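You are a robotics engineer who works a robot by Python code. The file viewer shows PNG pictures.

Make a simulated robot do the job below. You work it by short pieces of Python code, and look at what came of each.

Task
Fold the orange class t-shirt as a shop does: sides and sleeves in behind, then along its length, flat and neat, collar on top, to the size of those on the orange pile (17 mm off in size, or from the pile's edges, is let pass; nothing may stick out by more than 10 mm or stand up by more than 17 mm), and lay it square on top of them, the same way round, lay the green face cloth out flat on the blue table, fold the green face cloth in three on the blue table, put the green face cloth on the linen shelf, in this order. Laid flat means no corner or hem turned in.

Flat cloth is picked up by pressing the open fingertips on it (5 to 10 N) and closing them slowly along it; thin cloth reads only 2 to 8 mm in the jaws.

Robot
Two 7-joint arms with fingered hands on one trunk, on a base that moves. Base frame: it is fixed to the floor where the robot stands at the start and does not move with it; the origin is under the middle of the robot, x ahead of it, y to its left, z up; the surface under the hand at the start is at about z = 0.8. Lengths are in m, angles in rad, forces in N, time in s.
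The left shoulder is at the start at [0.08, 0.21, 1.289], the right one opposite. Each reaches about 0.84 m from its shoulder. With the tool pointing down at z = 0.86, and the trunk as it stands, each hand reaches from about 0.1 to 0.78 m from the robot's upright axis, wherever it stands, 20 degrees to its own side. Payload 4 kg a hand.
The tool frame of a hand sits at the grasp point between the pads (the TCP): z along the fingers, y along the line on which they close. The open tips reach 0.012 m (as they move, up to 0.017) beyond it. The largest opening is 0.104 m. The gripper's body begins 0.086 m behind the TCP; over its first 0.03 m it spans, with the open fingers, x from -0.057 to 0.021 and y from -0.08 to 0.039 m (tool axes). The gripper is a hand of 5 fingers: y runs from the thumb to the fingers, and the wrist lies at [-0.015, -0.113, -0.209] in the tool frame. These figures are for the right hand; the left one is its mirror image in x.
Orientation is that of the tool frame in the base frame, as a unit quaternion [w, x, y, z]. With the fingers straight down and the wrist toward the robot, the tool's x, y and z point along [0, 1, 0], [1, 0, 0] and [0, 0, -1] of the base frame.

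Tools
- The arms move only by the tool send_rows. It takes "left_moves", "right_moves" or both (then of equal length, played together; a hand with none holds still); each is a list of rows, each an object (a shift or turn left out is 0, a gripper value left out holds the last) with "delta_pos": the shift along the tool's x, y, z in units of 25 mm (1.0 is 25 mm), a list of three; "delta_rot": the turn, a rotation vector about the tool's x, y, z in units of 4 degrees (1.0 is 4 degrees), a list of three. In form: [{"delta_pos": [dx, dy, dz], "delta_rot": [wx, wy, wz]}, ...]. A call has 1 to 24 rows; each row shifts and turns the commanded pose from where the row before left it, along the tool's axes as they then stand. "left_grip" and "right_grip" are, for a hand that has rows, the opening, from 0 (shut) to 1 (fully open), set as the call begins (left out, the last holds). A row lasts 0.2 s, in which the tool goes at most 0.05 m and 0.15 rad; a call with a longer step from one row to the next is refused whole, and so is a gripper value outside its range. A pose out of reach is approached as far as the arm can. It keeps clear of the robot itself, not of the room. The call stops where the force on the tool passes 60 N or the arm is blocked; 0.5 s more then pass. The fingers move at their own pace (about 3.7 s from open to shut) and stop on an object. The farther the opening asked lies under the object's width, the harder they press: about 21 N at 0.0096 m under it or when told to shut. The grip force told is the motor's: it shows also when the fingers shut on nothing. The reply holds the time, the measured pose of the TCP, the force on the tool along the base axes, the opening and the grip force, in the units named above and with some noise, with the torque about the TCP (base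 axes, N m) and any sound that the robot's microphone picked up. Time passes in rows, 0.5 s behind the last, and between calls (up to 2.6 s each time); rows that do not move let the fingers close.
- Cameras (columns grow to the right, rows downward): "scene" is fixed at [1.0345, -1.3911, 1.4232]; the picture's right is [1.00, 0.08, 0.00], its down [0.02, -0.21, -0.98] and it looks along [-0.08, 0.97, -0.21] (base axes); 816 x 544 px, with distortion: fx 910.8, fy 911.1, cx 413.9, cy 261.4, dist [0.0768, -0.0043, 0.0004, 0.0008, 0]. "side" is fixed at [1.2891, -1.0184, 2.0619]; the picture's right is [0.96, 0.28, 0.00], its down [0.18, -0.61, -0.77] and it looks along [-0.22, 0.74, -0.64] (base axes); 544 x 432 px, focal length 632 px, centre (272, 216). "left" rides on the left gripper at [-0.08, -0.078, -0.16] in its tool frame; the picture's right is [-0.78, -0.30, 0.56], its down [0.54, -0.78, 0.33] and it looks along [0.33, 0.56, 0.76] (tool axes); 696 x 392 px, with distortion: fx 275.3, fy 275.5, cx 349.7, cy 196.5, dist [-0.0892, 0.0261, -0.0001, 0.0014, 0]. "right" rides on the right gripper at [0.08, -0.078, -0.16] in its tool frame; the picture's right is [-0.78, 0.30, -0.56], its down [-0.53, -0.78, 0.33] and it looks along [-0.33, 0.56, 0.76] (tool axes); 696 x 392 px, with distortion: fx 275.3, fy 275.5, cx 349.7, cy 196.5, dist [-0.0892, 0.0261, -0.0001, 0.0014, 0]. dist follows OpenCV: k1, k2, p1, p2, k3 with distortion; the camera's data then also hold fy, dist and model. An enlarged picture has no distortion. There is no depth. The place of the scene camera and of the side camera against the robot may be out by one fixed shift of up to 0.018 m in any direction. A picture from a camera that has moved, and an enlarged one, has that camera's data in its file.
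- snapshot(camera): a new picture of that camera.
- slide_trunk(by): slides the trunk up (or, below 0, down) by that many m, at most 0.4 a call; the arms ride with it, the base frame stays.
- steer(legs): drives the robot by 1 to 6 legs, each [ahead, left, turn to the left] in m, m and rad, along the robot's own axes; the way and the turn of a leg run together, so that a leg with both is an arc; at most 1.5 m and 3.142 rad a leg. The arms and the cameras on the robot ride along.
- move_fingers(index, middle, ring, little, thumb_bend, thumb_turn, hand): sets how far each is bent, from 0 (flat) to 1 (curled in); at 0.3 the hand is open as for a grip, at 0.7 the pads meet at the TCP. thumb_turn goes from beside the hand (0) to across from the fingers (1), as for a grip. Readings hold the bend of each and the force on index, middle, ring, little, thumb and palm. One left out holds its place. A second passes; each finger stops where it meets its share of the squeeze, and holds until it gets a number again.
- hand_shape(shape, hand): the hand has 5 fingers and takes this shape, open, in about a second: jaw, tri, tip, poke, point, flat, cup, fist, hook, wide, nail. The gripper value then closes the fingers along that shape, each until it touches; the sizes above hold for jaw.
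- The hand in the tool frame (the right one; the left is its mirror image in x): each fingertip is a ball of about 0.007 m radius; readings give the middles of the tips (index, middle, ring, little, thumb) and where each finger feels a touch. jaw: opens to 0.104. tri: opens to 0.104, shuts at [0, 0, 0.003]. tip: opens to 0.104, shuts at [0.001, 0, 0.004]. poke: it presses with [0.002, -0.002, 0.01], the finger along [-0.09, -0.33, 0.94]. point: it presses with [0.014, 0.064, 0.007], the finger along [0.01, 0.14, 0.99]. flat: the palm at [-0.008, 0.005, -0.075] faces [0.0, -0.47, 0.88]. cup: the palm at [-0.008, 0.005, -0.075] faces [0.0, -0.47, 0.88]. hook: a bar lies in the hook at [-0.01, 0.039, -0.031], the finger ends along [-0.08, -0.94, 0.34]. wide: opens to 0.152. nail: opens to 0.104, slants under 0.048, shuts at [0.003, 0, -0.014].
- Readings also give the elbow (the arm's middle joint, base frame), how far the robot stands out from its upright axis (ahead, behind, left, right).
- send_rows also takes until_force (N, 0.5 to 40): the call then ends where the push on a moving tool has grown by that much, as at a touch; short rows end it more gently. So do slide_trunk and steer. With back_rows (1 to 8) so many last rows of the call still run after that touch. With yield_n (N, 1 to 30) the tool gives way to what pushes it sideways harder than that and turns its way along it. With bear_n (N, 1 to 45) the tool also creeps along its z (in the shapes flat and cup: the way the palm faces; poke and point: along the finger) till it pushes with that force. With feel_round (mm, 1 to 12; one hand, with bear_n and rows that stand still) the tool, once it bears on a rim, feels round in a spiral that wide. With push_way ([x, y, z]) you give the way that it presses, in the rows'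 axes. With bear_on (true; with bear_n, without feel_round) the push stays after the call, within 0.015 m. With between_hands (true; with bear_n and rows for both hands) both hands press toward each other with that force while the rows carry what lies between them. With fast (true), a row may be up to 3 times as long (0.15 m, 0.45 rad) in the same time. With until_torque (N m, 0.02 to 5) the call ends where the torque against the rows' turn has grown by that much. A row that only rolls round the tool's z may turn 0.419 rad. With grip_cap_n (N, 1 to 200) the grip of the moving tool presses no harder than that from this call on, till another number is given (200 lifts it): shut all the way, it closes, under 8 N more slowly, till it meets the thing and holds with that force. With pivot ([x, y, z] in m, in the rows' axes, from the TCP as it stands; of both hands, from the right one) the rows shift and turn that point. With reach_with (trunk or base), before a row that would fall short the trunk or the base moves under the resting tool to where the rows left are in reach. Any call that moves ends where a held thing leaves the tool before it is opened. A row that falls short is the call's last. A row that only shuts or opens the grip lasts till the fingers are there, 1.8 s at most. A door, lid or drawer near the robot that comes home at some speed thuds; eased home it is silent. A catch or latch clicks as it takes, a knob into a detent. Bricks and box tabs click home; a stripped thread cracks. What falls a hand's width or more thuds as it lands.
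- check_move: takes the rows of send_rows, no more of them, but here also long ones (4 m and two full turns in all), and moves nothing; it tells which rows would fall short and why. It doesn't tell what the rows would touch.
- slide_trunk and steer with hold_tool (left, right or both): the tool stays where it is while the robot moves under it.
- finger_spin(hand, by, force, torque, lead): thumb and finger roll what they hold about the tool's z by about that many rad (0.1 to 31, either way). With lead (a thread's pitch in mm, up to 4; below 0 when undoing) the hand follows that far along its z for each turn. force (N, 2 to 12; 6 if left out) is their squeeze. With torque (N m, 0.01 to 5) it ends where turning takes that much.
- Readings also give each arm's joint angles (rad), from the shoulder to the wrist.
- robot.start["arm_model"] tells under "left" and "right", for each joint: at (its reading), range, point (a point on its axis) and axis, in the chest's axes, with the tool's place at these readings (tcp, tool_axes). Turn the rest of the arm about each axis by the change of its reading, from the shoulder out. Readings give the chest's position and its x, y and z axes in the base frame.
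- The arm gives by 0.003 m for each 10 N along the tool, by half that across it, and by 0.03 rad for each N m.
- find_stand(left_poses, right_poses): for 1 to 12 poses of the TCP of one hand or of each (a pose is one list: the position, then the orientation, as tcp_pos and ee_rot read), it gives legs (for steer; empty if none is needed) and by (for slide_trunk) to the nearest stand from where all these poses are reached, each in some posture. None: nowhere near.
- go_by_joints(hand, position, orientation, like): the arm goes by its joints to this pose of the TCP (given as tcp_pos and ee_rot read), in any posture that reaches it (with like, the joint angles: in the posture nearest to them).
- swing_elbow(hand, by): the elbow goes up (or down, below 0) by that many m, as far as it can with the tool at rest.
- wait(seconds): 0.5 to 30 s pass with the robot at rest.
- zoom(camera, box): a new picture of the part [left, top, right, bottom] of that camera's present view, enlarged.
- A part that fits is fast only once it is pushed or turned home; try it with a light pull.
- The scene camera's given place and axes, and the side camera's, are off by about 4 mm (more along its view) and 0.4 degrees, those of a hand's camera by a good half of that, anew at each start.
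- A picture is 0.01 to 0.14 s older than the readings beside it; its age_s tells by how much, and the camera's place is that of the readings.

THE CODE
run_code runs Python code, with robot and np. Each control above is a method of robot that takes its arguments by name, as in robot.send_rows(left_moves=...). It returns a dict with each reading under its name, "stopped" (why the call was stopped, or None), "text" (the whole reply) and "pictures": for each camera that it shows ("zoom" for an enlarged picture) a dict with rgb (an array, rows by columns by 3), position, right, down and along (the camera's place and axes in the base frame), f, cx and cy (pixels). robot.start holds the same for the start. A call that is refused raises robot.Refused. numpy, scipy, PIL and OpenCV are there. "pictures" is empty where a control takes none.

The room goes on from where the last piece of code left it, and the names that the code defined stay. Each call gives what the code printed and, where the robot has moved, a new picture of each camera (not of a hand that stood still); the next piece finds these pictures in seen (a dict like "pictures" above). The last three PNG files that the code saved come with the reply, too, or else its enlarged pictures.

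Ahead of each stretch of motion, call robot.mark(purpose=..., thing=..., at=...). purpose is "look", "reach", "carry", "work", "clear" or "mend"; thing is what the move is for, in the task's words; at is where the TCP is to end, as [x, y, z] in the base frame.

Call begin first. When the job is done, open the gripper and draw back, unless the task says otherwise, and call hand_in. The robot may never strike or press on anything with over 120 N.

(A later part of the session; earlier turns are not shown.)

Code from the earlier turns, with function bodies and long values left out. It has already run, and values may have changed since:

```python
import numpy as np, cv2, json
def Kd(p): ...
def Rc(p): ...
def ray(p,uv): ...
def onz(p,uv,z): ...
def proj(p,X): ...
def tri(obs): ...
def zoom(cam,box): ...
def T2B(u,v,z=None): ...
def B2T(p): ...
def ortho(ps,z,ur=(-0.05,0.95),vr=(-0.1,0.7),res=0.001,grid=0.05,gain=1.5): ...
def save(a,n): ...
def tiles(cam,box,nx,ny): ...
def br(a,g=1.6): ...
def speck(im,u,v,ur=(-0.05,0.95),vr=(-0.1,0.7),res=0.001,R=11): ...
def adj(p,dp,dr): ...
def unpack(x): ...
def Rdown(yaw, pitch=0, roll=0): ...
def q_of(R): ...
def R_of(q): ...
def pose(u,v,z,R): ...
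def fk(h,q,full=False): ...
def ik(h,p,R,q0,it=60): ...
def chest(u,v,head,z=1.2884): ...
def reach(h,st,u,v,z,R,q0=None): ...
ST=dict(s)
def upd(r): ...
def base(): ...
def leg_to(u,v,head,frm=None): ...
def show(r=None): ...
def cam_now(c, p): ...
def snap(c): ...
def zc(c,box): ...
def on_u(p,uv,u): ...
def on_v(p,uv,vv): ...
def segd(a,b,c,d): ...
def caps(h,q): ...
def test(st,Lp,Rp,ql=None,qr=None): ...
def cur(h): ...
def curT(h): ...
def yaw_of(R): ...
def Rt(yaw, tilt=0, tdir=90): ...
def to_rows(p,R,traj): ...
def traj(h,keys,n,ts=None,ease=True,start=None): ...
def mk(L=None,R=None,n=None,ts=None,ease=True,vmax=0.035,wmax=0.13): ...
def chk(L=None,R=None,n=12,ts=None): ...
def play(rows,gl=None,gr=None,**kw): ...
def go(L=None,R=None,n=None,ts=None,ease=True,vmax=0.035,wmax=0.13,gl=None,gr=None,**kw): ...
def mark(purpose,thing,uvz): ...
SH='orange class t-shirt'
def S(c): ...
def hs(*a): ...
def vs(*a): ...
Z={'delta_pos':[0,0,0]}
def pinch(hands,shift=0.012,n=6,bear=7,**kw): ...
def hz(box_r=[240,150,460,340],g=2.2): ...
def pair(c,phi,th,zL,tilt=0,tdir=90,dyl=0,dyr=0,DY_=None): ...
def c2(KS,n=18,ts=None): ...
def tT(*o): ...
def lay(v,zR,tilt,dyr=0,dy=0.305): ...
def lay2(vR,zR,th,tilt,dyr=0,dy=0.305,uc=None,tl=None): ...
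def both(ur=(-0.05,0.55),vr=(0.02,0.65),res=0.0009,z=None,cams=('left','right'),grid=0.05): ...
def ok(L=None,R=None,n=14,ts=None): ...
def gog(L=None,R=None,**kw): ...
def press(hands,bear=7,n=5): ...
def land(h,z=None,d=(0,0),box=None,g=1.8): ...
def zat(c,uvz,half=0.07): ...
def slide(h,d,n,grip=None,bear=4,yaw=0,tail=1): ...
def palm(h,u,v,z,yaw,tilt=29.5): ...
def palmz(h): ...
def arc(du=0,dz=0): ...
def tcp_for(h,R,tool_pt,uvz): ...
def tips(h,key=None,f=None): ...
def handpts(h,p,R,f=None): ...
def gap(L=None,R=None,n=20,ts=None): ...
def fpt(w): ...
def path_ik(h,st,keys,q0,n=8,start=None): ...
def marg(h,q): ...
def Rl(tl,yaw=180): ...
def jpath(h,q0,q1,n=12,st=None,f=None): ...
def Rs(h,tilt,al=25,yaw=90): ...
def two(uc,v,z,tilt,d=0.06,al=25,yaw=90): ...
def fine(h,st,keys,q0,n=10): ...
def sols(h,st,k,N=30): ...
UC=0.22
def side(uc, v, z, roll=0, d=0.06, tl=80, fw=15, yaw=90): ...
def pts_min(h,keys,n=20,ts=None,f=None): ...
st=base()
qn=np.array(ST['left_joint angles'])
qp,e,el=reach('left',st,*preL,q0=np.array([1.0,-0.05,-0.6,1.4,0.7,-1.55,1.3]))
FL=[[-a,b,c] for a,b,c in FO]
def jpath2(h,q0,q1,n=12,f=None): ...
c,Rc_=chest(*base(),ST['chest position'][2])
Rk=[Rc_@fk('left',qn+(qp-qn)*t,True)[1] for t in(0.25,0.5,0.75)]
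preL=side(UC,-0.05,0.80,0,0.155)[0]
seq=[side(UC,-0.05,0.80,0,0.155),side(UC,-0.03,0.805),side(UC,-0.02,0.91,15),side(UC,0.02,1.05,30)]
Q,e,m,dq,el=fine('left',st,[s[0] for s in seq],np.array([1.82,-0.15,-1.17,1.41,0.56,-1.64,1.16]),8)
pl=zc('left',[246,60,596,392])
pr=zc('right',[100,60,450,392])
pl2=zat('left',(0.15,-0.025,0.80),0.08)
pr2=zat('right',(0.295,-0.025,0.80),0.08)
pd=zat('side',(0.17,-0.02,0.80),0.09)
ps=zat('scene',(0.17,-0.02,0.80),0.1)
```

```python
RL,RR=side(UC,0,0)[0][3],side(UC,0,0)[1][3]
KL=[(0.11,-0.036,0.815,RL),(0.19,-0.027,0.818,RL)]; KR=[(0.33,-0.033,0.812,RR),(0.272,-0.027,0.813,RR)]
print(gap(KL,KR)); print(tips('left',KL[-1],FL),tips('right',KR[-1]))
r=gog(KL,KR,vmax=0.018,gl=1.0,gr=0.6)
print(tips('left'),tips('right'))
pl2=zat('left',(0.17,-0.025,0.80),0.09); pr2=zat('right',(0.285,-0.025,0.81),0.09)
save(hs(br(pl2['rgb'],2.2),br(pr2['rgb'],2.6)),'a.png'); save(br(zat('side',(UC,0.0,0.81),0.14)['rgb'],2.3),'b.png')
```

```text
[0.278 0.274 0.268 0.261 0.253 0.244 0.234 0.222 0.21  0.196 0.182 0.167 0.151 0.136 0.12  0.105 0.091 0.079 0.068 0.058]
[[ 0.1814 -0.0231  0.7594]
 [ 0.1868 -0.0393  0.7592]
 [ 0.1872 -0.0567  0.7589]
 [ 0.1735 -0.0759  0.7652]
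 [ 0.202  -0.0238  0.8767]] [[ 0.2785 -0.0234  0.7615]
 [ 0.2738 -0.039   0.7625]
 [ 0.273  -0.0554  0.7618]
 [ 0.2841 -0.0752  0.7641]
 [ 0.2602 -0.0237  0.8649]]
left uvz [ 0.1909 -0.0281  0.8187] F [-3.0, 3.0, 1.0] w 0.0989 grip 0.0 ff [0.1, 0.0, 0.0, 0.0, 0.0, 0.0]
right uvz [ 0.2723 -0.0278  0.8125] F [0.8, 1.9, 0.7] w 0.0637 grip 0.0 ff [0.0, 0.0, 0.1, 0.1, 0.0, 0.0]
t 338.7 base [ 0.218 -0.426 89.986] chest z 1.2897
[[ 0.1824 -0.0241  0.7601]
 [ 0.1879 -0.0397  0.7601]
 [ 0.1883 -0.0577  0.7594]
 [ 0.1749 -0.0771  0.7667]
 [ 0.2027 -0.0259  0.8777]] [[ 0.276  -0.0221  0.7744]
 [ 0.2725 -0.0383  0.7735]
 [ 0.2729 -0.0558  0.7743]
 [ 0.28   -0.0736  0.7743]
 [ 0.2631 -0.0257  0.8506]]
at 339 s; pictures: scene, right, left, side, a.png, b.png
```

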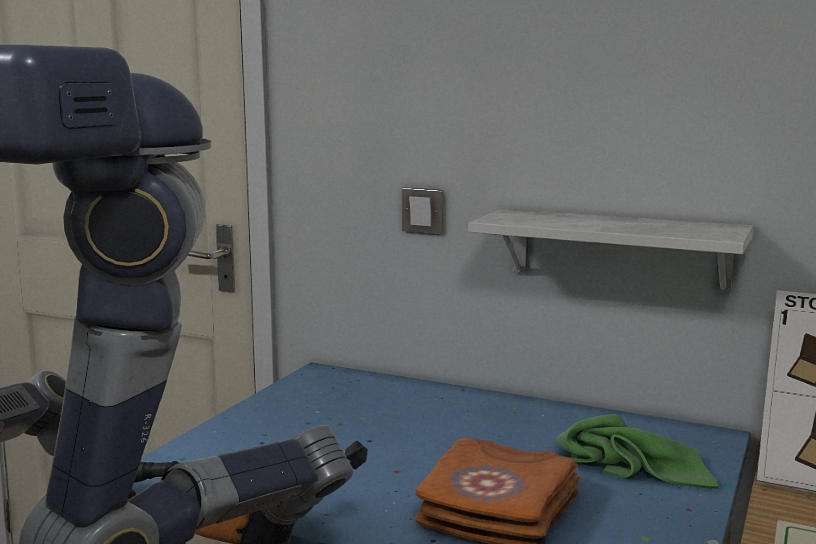

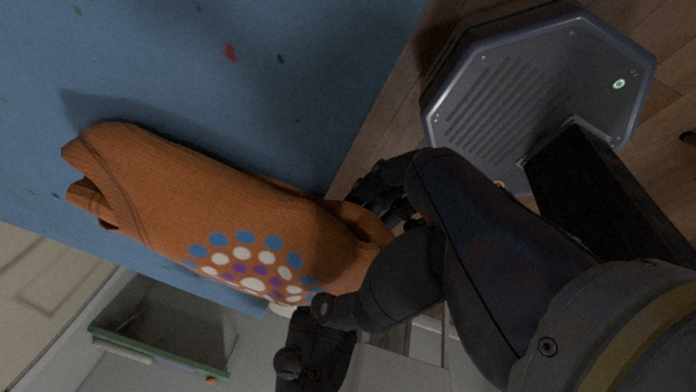

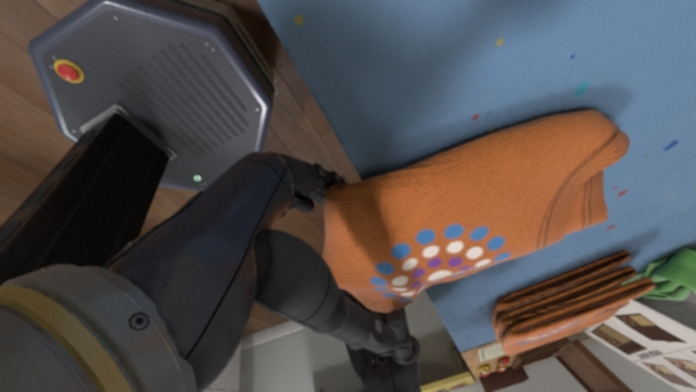

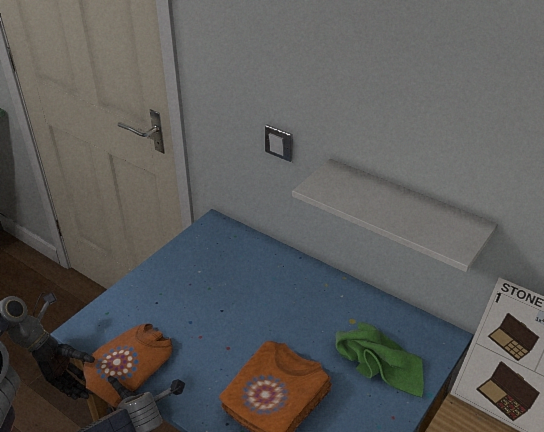

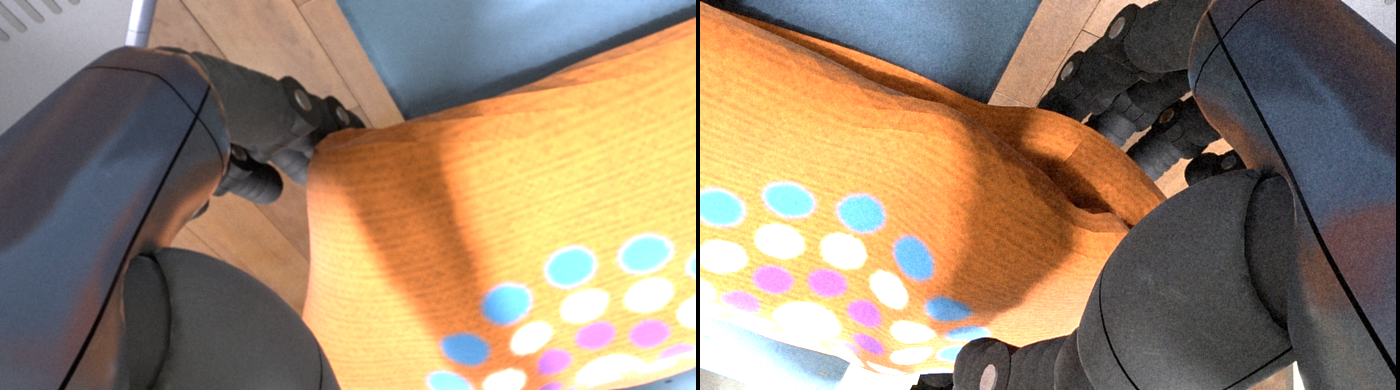

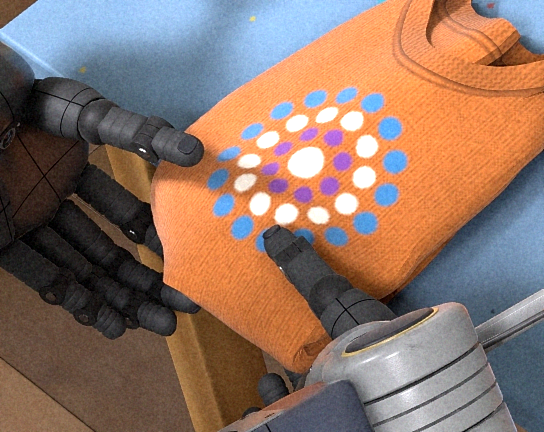

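```python
KL=[(0.201,-0.027,0.816,RL),(0.198,-0.027,0.822,RL),(0.184,-0.030,0.826,RL),(0.170,-0.032,0.827,RL)]
KR=[(0.272,-0.027,0.811,RR)]*4
print(gap(KL,KR))
rows=mk(KL,KR,n=11,ease=False)
for k in rows: rows[k]+=[Z]*2
r=play(rows,gl=0.045/0.104,gr=0.0); show(r); print(tips('left'),tips('right'))
pl2=zat('left',(0.16,-0.025,0.81),0.09); pr2=zat('right',(0.285,-0.025,0.81),0.09)
save(hs(br(pl2['rgb'],2.2),br(pr2['rgb'],2.6)),'a.png'); save(br(zat('side',(UC,0.0,0.81),0.14)['rgb'],2.3),'b.png')
```

```text
[0.064 0.062 0.06  0.058 0.057 0.056 0.057 0.058 0.06  0.062 0.064 0.068 0.072 0.076 0.078 0.081 0.084 0.086 0.087 0.089]
left uvz [ 0.1692 -0.0317  0.8267] F [-1.7, 1.9, 2.6] w 0.0291 grip 0.4 ff [0.1, 0.1, 0.0, 0.0, 0.0, 0.0]
right uvz [ 0.2724 -0.0267  0.8111] F [0.2, 1.5, 0.4] w 0.0 grip 21.3 ff [0.1, 0.1, 0.1, 0.0, 0.0, 0.1]
t 341.6 base [ 0.218 -0.426 89.986] chest z 1.2897
[[ 0.167  -0.0257  0.8056]
 [ 0.1726 -0.0426  0.8048]
 [ 0.1736 -0.059   0.8101]
 [ 0.166  -0.0773  0.8101]
 [ 0.1748 -0.0303  0.8469]] [[ 0.27   -0.0199  0.8075]
 [ 0.2657 -0.0361  0.8052]
 [ 0.2646 -0.0539  0.809 ]
 [ 0.2737 -0.0718  0.8123]
 [ 0.2653 -0.026   0.8238]]
at 342 s; pictures: scene, right, left, side, a.png, b.png
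```

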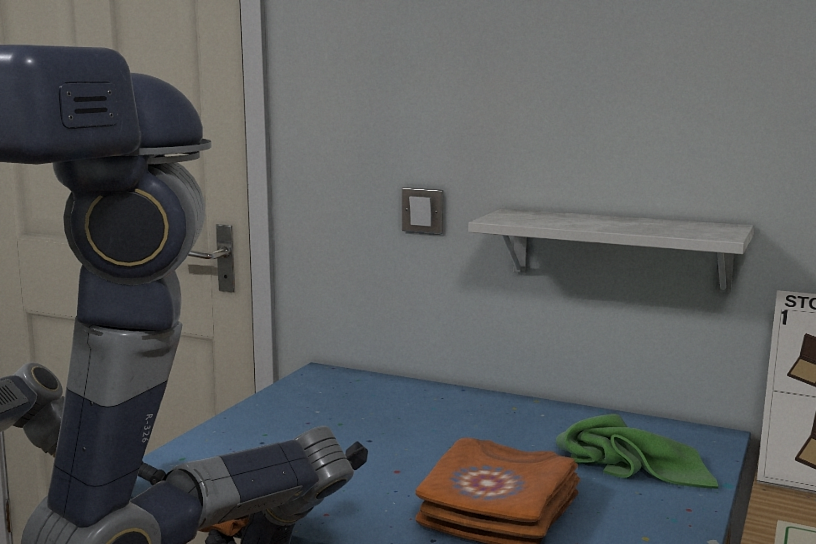

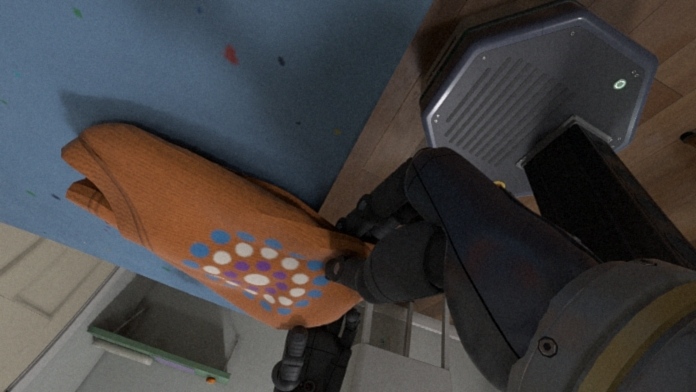

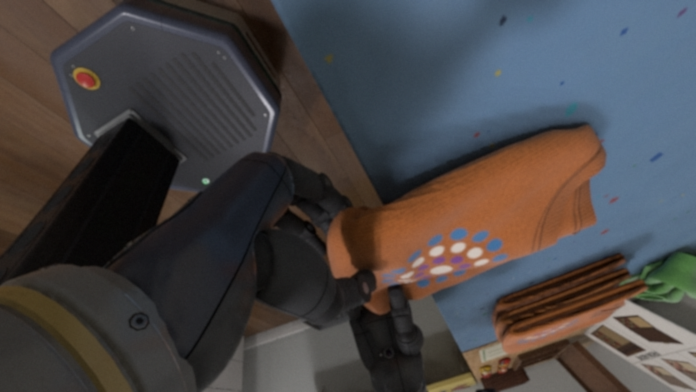

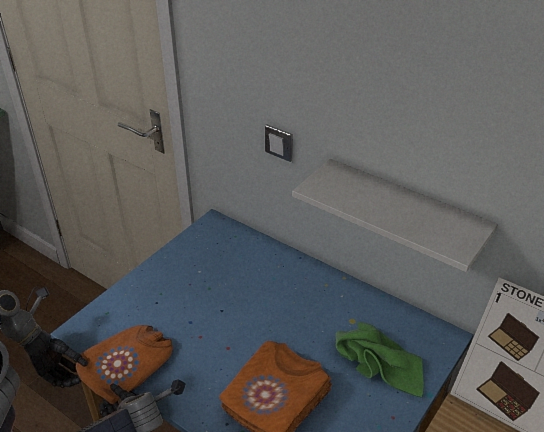

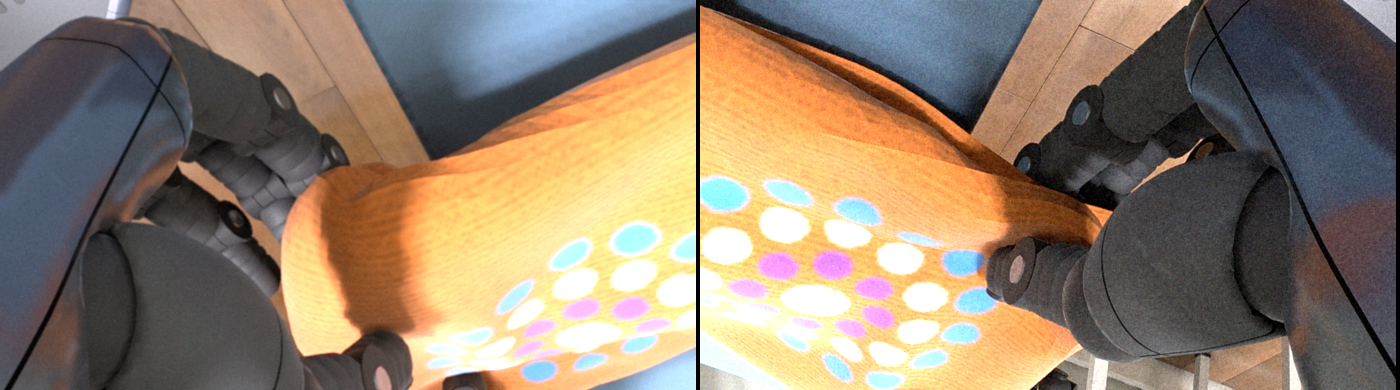

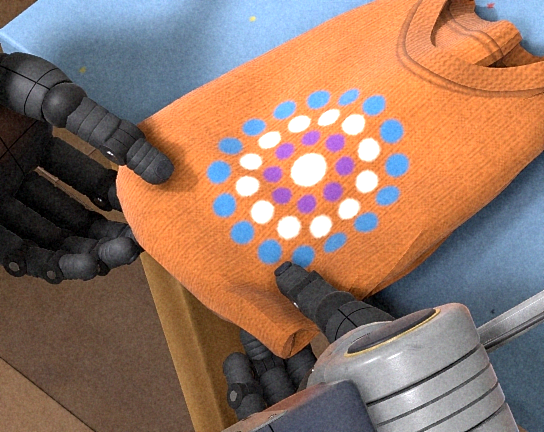

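```python
pd=zat('side',(UC,0.0,0.81),0.14)
for z in(0.82,0.835): print(z,[np.round(B2T(onz(pd,px,z)),3) for px in [(118,175),(130,150),(122,215),(135,243),(175,282),(230,320),(285,355),(200,105)]])
for z in(0.815,0.825): print(z,[np.round(B2T(onz(pl2,px,z)),3) for px in [(320,175),(285,230),(283,290),(360,163),(440,158)]])
```

```text
0.82 [array([ 0.142, -0.034,  0.82 ]), array([ 0.134, -0.02 ,  0.82 ]), array([ 0.164, -0.049,  0.82 ]), array([ 0.182, -0.057,  0.82 ]), array([ 0.217, -0.06 ,  0.82 ]), array([ 0.256, -0.059,  0.82 ]), array([ 0.293, -0.056,  0.82 ]), array([0.141, 0.022, 0.82 ])]
0.835 [array([ 0.153, -0.04 ,  0.835]), array([ 0.146, -0.026,  0.835]), array([ 0.175, -0.055,  0.835]), array([ 0.193, -0.062,  0.835]), array([ 0.228, -0.066,  0.835]), array([ 0.266, -0.064,  0.835]), array([ 0.303, -0.062,  0.835]), array([0.152, 0.016, 0.835])]
0.815 [array([ 0.143, -0.027,  0.815]), array([ 0.157, -0.044,  0.815]), array([ 0.183, -0.057,  0.815]), array([ 0.144, -0.017,  0.815]), array([0.155, 0.001, 0.815])]
0.825 [array([ 0.131, -0.024,  0.825]), array([ 0.145, -0.039,  0.825]), array([ 0.168, -0.051,  0.825]), array([ 0.133, -0.015,  0.825]), array([0.142, 0.002, 0.825])]
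at 342 s; pictures: 769_zoom.png
```

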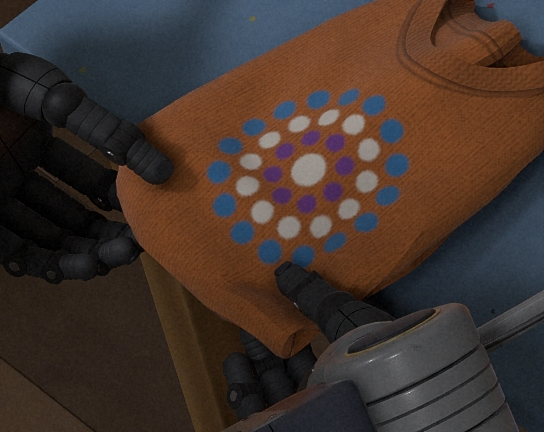

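```python
a=zc('left',[305,185,405,250]); b=zat('side',(0.155,-0.035,0.82),0.05); c_=zc('scene',[130,470,280,544]); d_=zc('right',[270,280,390,350])
save(hs(br(a['rgb'],2.3),br(b['rgb'],2.6)),'a.png'); save(hs(br(c_['rgb'],2.6),br(d_['rgb'],3)),'b.png')
```

```text
at 342 s; pictures: a.png, b.png
```

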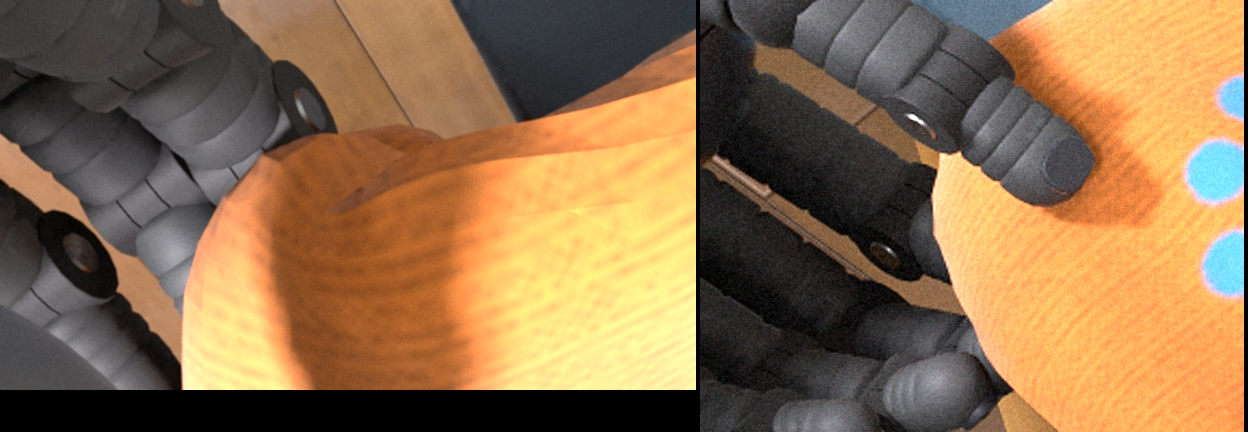

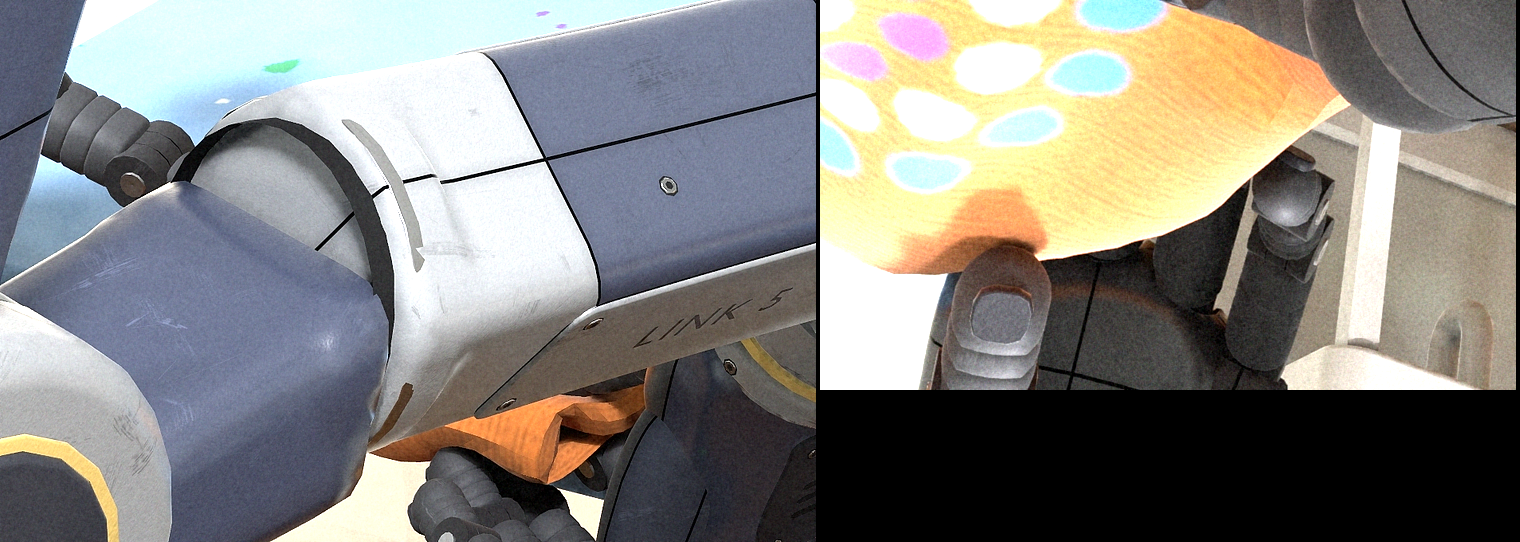

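```python
RL15=side(UC,0,0,15)[0][3]
rows=mk([(0.168,-0.030,0.826,RL15)],None,n=4,ease=False); rows['left_moves']+=[Z]*5
r=play(rows,gl=0.0); show(r); print(tips('left'))
save(hs(br(zc('left',[290,170,430,300])['rgb'],2.2),br(zat('side',(UC,0.03,0.81),0.16)['rgb'],2.3)),'a.png')
# plan the lift
st=base()
for dz in (0.0,0.15):
    seq=[side(0.221,-0.03,0.82,8,0.052),side(0.221,-0.025,0.87,15,0.056),side(0.221,0.0,0.95,25,0.058),side(0.221,0.04,1.0,30,0.058),side(0.221,0.05,1.05,30,0.058)]
    for i,h in enumerate(('left','right')):
        Q,e,m,dq,el=fine(h,(*st,1.29+dz),[s[i] for s in seq],np.array(ST[h+'_joint angles']),8); print(dz,h,round(e,4),round(m,2),round(dq,2),'\n',np.round(Q[7::8],2))
print(ST['left_joint angles'],ST['right_joint angles'])
```

```text
left uvz [ 0.1686 -0.0294  0.8264] F [-1.0, 0.8, 1.4] w 0.007 grip 20.9 ff [0.0, 0.1, 0.1, 0.1, 0.0, 0.0]
right uvz [ 0.2721 -0.0268  0.8111] F [0.0, 2.0, -0.1] w 0.0 grip 20.5 ff [0.0, 0.1, 0.1, 0.0, 0.1, 0.2]
t 345.3 base [ 0.218 -0.426 89.986] chest z 1.2898
[[ 0.1689 -0.0265  0.813 ]
 [ 0.1742 -0.0418  0.8174]
 [ 0.1743 -0.0566  0.8267]
 [ 0.1666 -0.0733  0.8316]
 [ 0.171  -0.026   0.8316]]
0.0 left 0.0003 0.17 0.05 
 [[ 1.02  0.15 -1.08  1.55  0.85 -1.59  2.02]
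 [ 0.78  0.48 -0.99  1.56  1.16 -1.73  2.41]
 [ 0.61  0.71 -0.88  1.42  1.34 -1.78  2.56]
 [ 0.56  0.82 -0.82  1.43  1.42 -1.84  2.66]]
0.0 right 0.0002 0.12 0.05 
 [[ 0.93  0.13 -0.94  1.55  0.82 -1.63  1.99]
 [ 0.73  0.44 -0.88  1.56  1.11 -1.78  2.38]
 [ 0.57  0.68 -0.8   1.41  1.29 -1.83  2.53]
 [ 0.53  0.79 -0.74  1.43  1.37 -1.89  2.64]]
0.15 left 0.0003 0.44 0.05 
 [[ 0.9   0.26 -1.19  0.98  1.08 -1.14  1.72]
 [ 0.79  0.42 -1.16  1.13  1.15 -1.39  2.06]
 [ 0.62  0.61 -1.07  1.07  1.3  -1.49  2.2 ]
 [ 0.63  0.67 -1.05  1.17  1.33 -1.57  2.31]]
0.15 right 0.0003 0.39 0.05 
 [[ 0.85  0.23 -1.05  0.98  1.01 -1.19  1.69]
 [ 0.76  0.38 -1.03  1.13  1.08 -1.44  2.03]
 [ 0.6   0.58 -0.97  1.06  1.23 -1.54  2.18]
 [ 0.6   0.63 -0.94  1.16  1.26 -1.62  2.29]]
[1.063, 0.066, -1.07, 1.459, 0.78, -1.522, 1.88] [1.018, -0.134, -0.813, 1.48, 0.665, -1.386, 1.494]
at 346 s; pictures: scene, left, side, a.png
```

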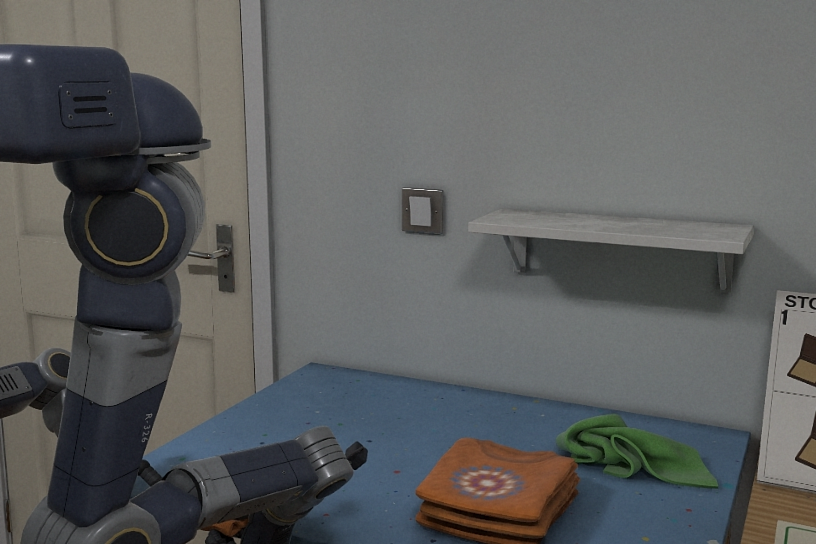

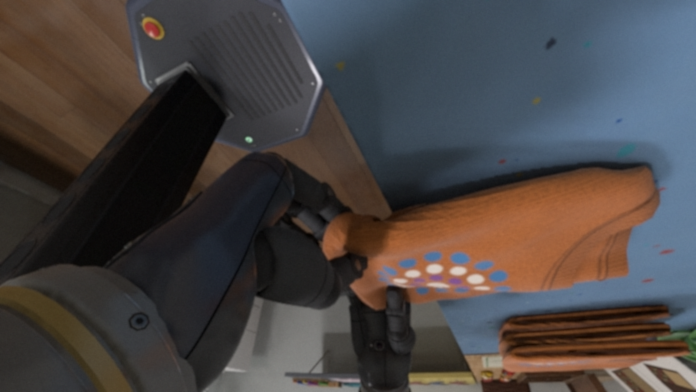

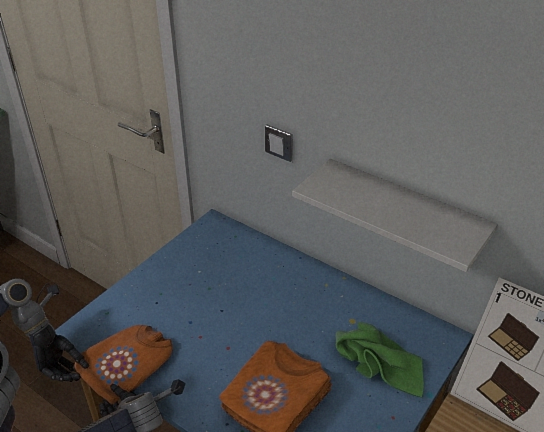

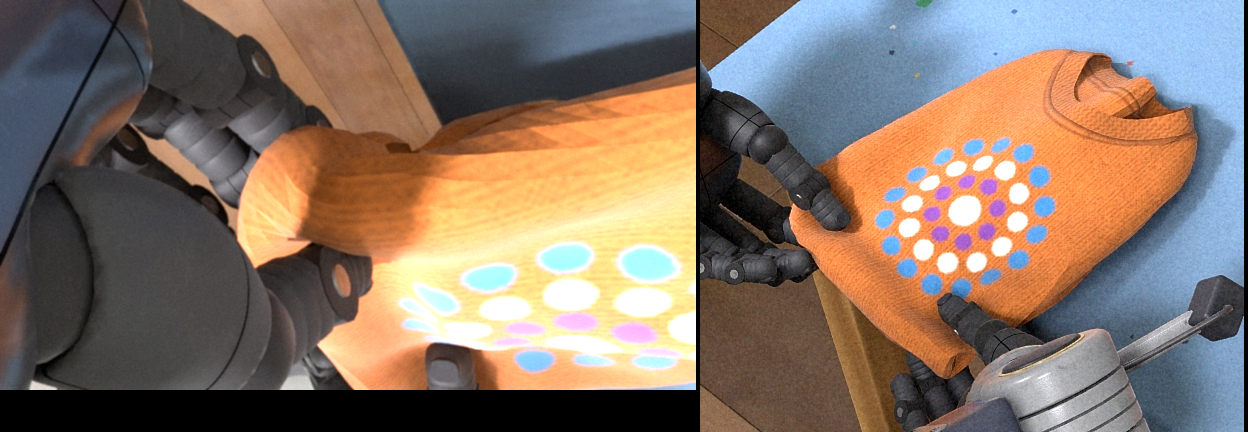

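```python
seq=[side(0.221,-0.028,0.86,15,0.054),side(0.221,-0.005,0.935,25,0.055),side(0.221,0.035,0.995,32,0.055),side(0.221,0.06,1.06,35,0.055)]
KL=[s[0] for s in seq]; KR=[s[1] for s in seq]; print(gap(KL,KR))
mark('carry',SH,(0.635,0.11,0.875))
r=gog(KL,KR,vmax=0.016); print(ST['left_joint angles'],ST['right_joint angles'])
save(hs(br(zat('scene',(UC,0.06,0.97),0.2)['rgb'],2.2),br(zat('side',(UC,0.06,0.97),0.2)['rgb'],2.3)),'a.png')
```

```text
[0.091 0.092 0.093 0.093 0.094 0.095 0.095 0.096 0.097 0.097 0.097 0.097 0.097 0.097 0.097 0.097 0.097 0.097 0.097 0.097]
left uvz [0.1657 0.0601 1.0593] F [-2.1, 0.7, 1.1] w 0.0059 grip 21.4 ff [0.0, 0.1, 0.0, 0.0, 0.0, 0.1]
right uvz [0.2756 0.062  1.0596] F [-1.9, 2.1, -2.6] w 0.0 grip 20.7 ff [0.0, 0.0, 0.1, 0.0, 0.0, 0.1]
t 353.4 base [ 0.218 -0.426 89.986] chest z 1.29
[0.576, 0.932, -0.932, 1.358, 1.581, -1.805, 2.721] [0.581, 0.927, -0.913, 1.351, 1.573, -1.826, 2.717]
at 354 s; pictures: scene, right, left, side, a.png
```

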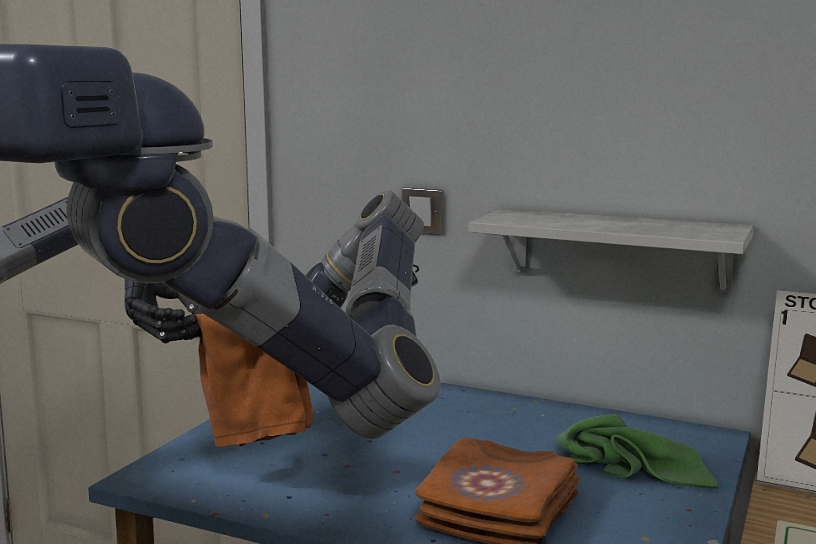

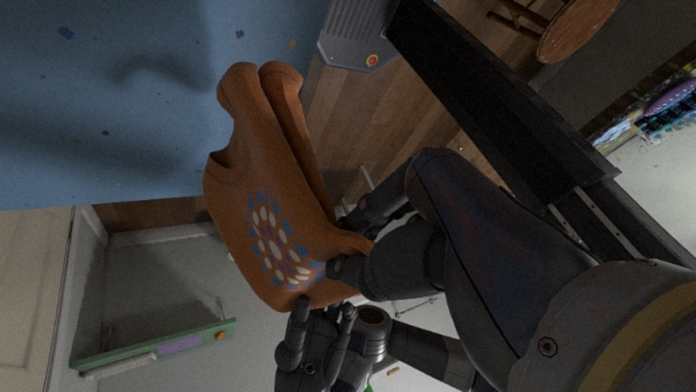

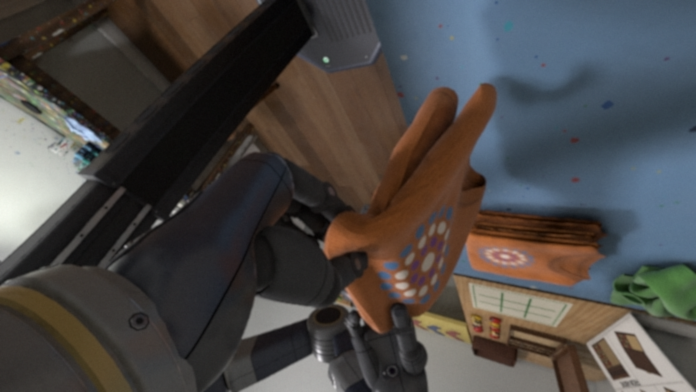

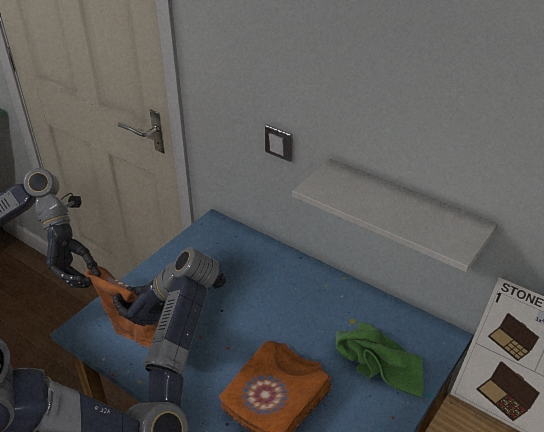

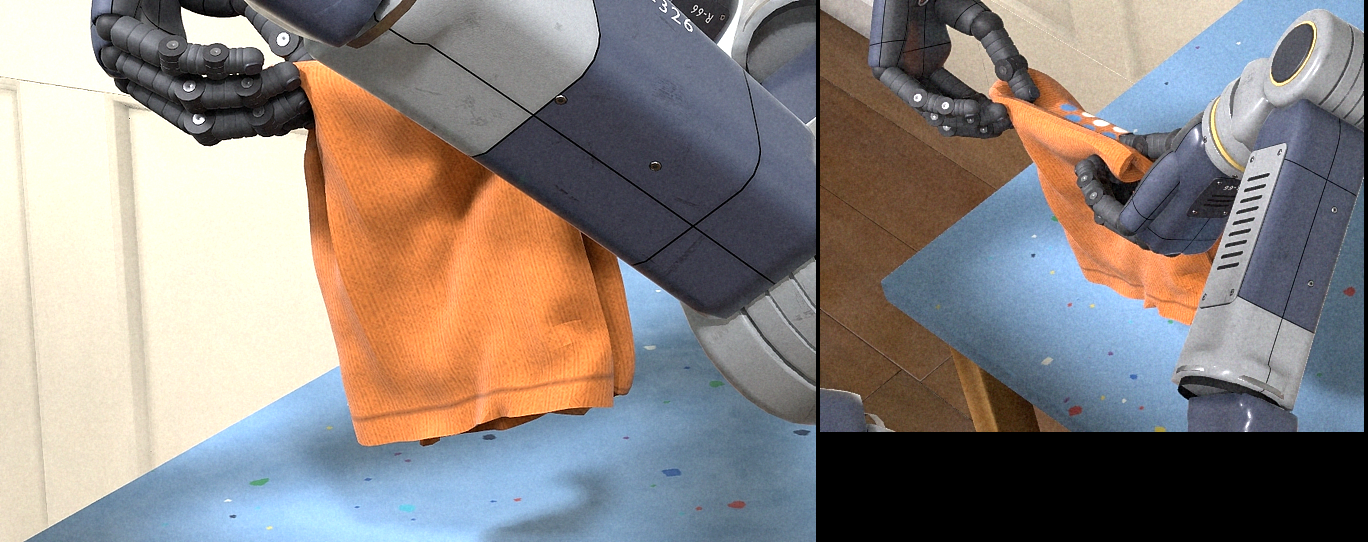

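```python
pl=zc('left',[310,70,520,345]); pr=zc('right',[185,50,395,325]); ps=zat('scene',(UC,0.06,0.97),0.2)
print(pl['rgb'].shape,pr['rgb'].shape)
pl=zc('left',[380,70,520,230]); pr=zc('right',[185,50,325,210])
save(hs(br(pl['rgb'],2.0),br(pr['rgb'],2.6)),'a.png')
pl3=zc('left',[310,190,490,340]); pr3=zc('right',[210,180,390,330])
save(hs(br(pl3['rgb'],2.0),br(pr3['rgb'],2.6)),'b.png')
```

```text
(390, 696, 3) (390, 696, 3)
at 354 s; pictures: a.png, b.png
```

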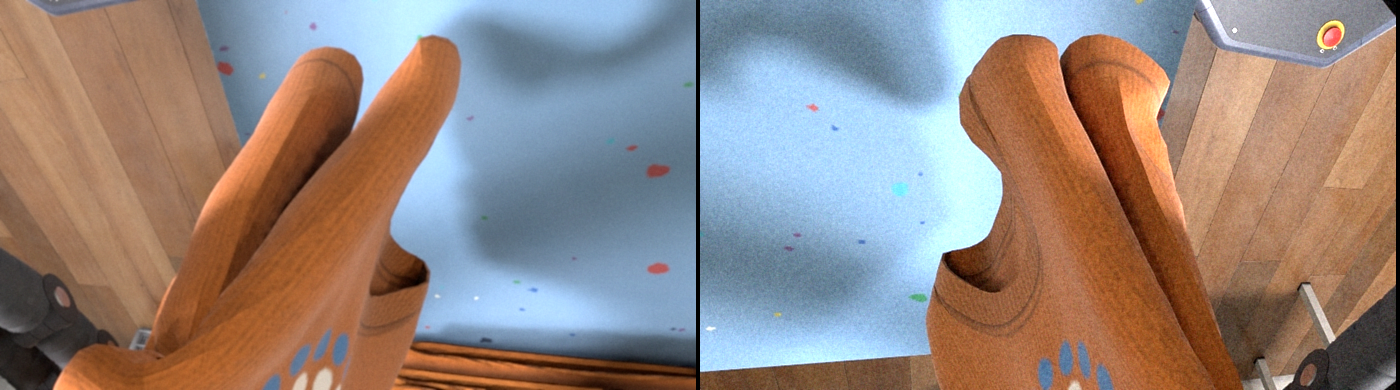

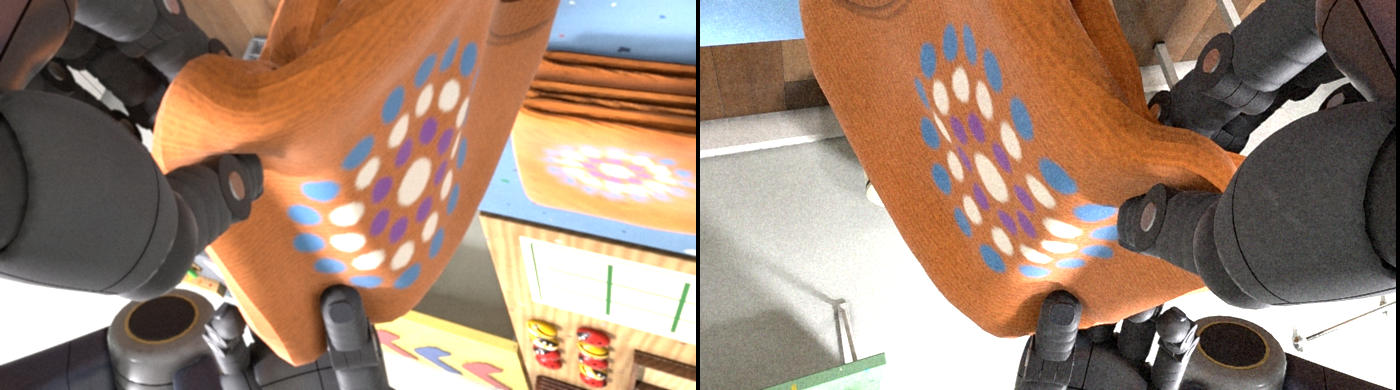

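```python
print('print',tT((pl3,(415,181)),(pr3,(291,178))))
print('R collar tip',tT((pl,(427,266)),(pr,(261,97))))
print('L collar tip',tT((pr,(243,256)),(ps,(427,444))))
print('hem L',tT((pl,(318,48)),(ps,(358,443))),' hem R',tT((pr,(400,36)),(ps,(612,405))))
print('sh R',tT((pr,(325,36)),(ps,(628,390))))
for u in(0.13,0.14,0.15): print('sh L on u',u,on_u(pl,(440,37),u))
a=zat('scene',(0.578,0.19,0.85),0.16); b=zat('side',(0.578,0.19,0.85),0.16)
save(hs(ortho(b,0.853,ur=(0.45,0.7),vr=(0.05,0.32),res=0.0004,grid=0.02,gain=2.0),ortho(a,0.853,ur=(0.45,0.7),vr=(0.05,0.32),res=0.0004,grid=0.02,gain=2.0)),'a.png')
save(hs(br(a['rgb'],2.2),br(b['rgb'],2.2)),'b.png')
```

```text
print (array([0.2328, 0.0957, 1.0335]), [0.5, 0.5])
R collar tip (array([0.2834, 0.1242, 0.8986]), [0.2, 0.2])
L collar tip (array([0.1703, 0.1264, 0.8533]), [10.6, 10.6])
hem L (array([0.1742, 0.0781, 0.866 ]), [2.5, 2.5])  hem R (array([0.3209, 0.084 , 0.9098]), [0.0, 0.0])
sh R (array([0.3155, 0.1074, 0.908 ]), [0.1, 0.1])
sh L on u 0.13 [0.13   0.1345 0.9381]
sh L on u 0.14 [0.14   0.133  0.9232]
sh L on u 0.15 [0.15   0.1314 0.9083]
at 354 s; pictures: a.png, b.png
```

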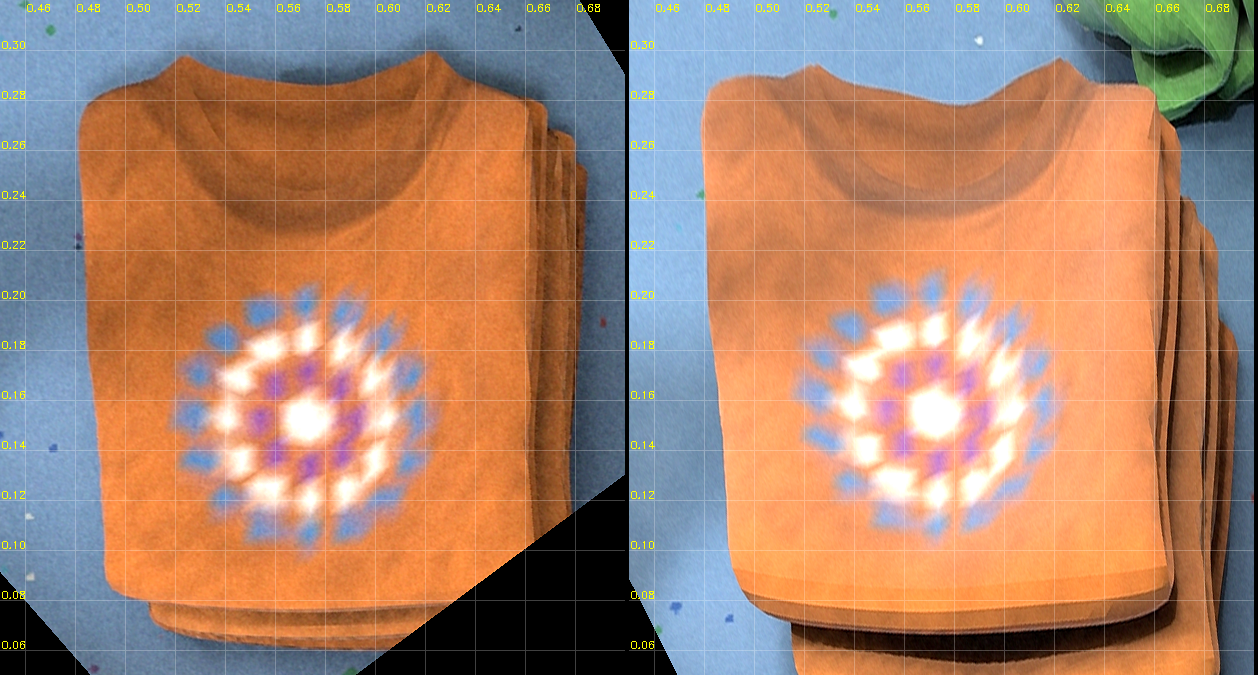

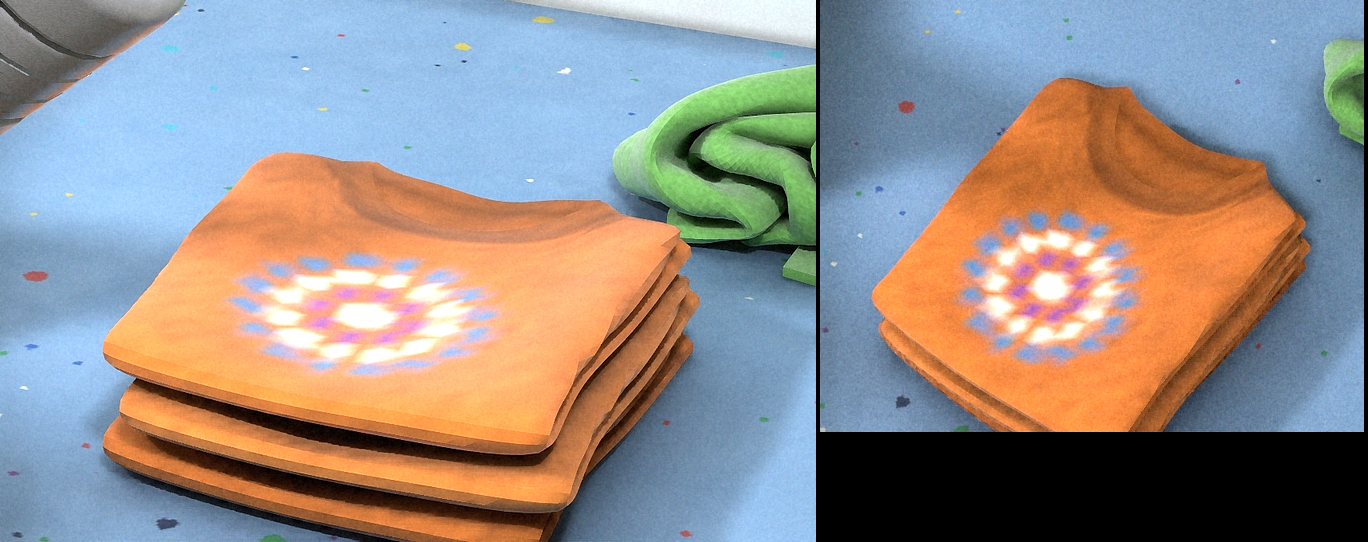

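```python
ps=zat('scene',(0.235,0.09,0.92),0.13); pd=zat('side',(0.2,0.09,0.92),0.11)
save(hs(br(ps['rgb'],2.2),br(pd['rgb'],2.5)),'a.png')
def marks(p,pts,g=2.2):
    im=br(p['rgb'],g).copy()
    for X in pts:
        x,y=proj(p,T2B(*X))[0]; cv2.circle(im,(int(x),int(y)),4,(0,255,0),1)
    return im
PT=[(0.1742,0.0781,0.866),(0.15,0.1314,0.9083),(0.3209,0.084,0.9098),(0.3155,0.1074,0.908),(0.2834,0.1242,0.8986)]
save(hs(marks(ps,PT),marks(pd,PT,2.5)),'a.png'); save(hs(marks(pl,PT,2),marks(pr,PT,2.6)),'b.png')
```

```text
at 354 s; pictures: a.png, b.png
```

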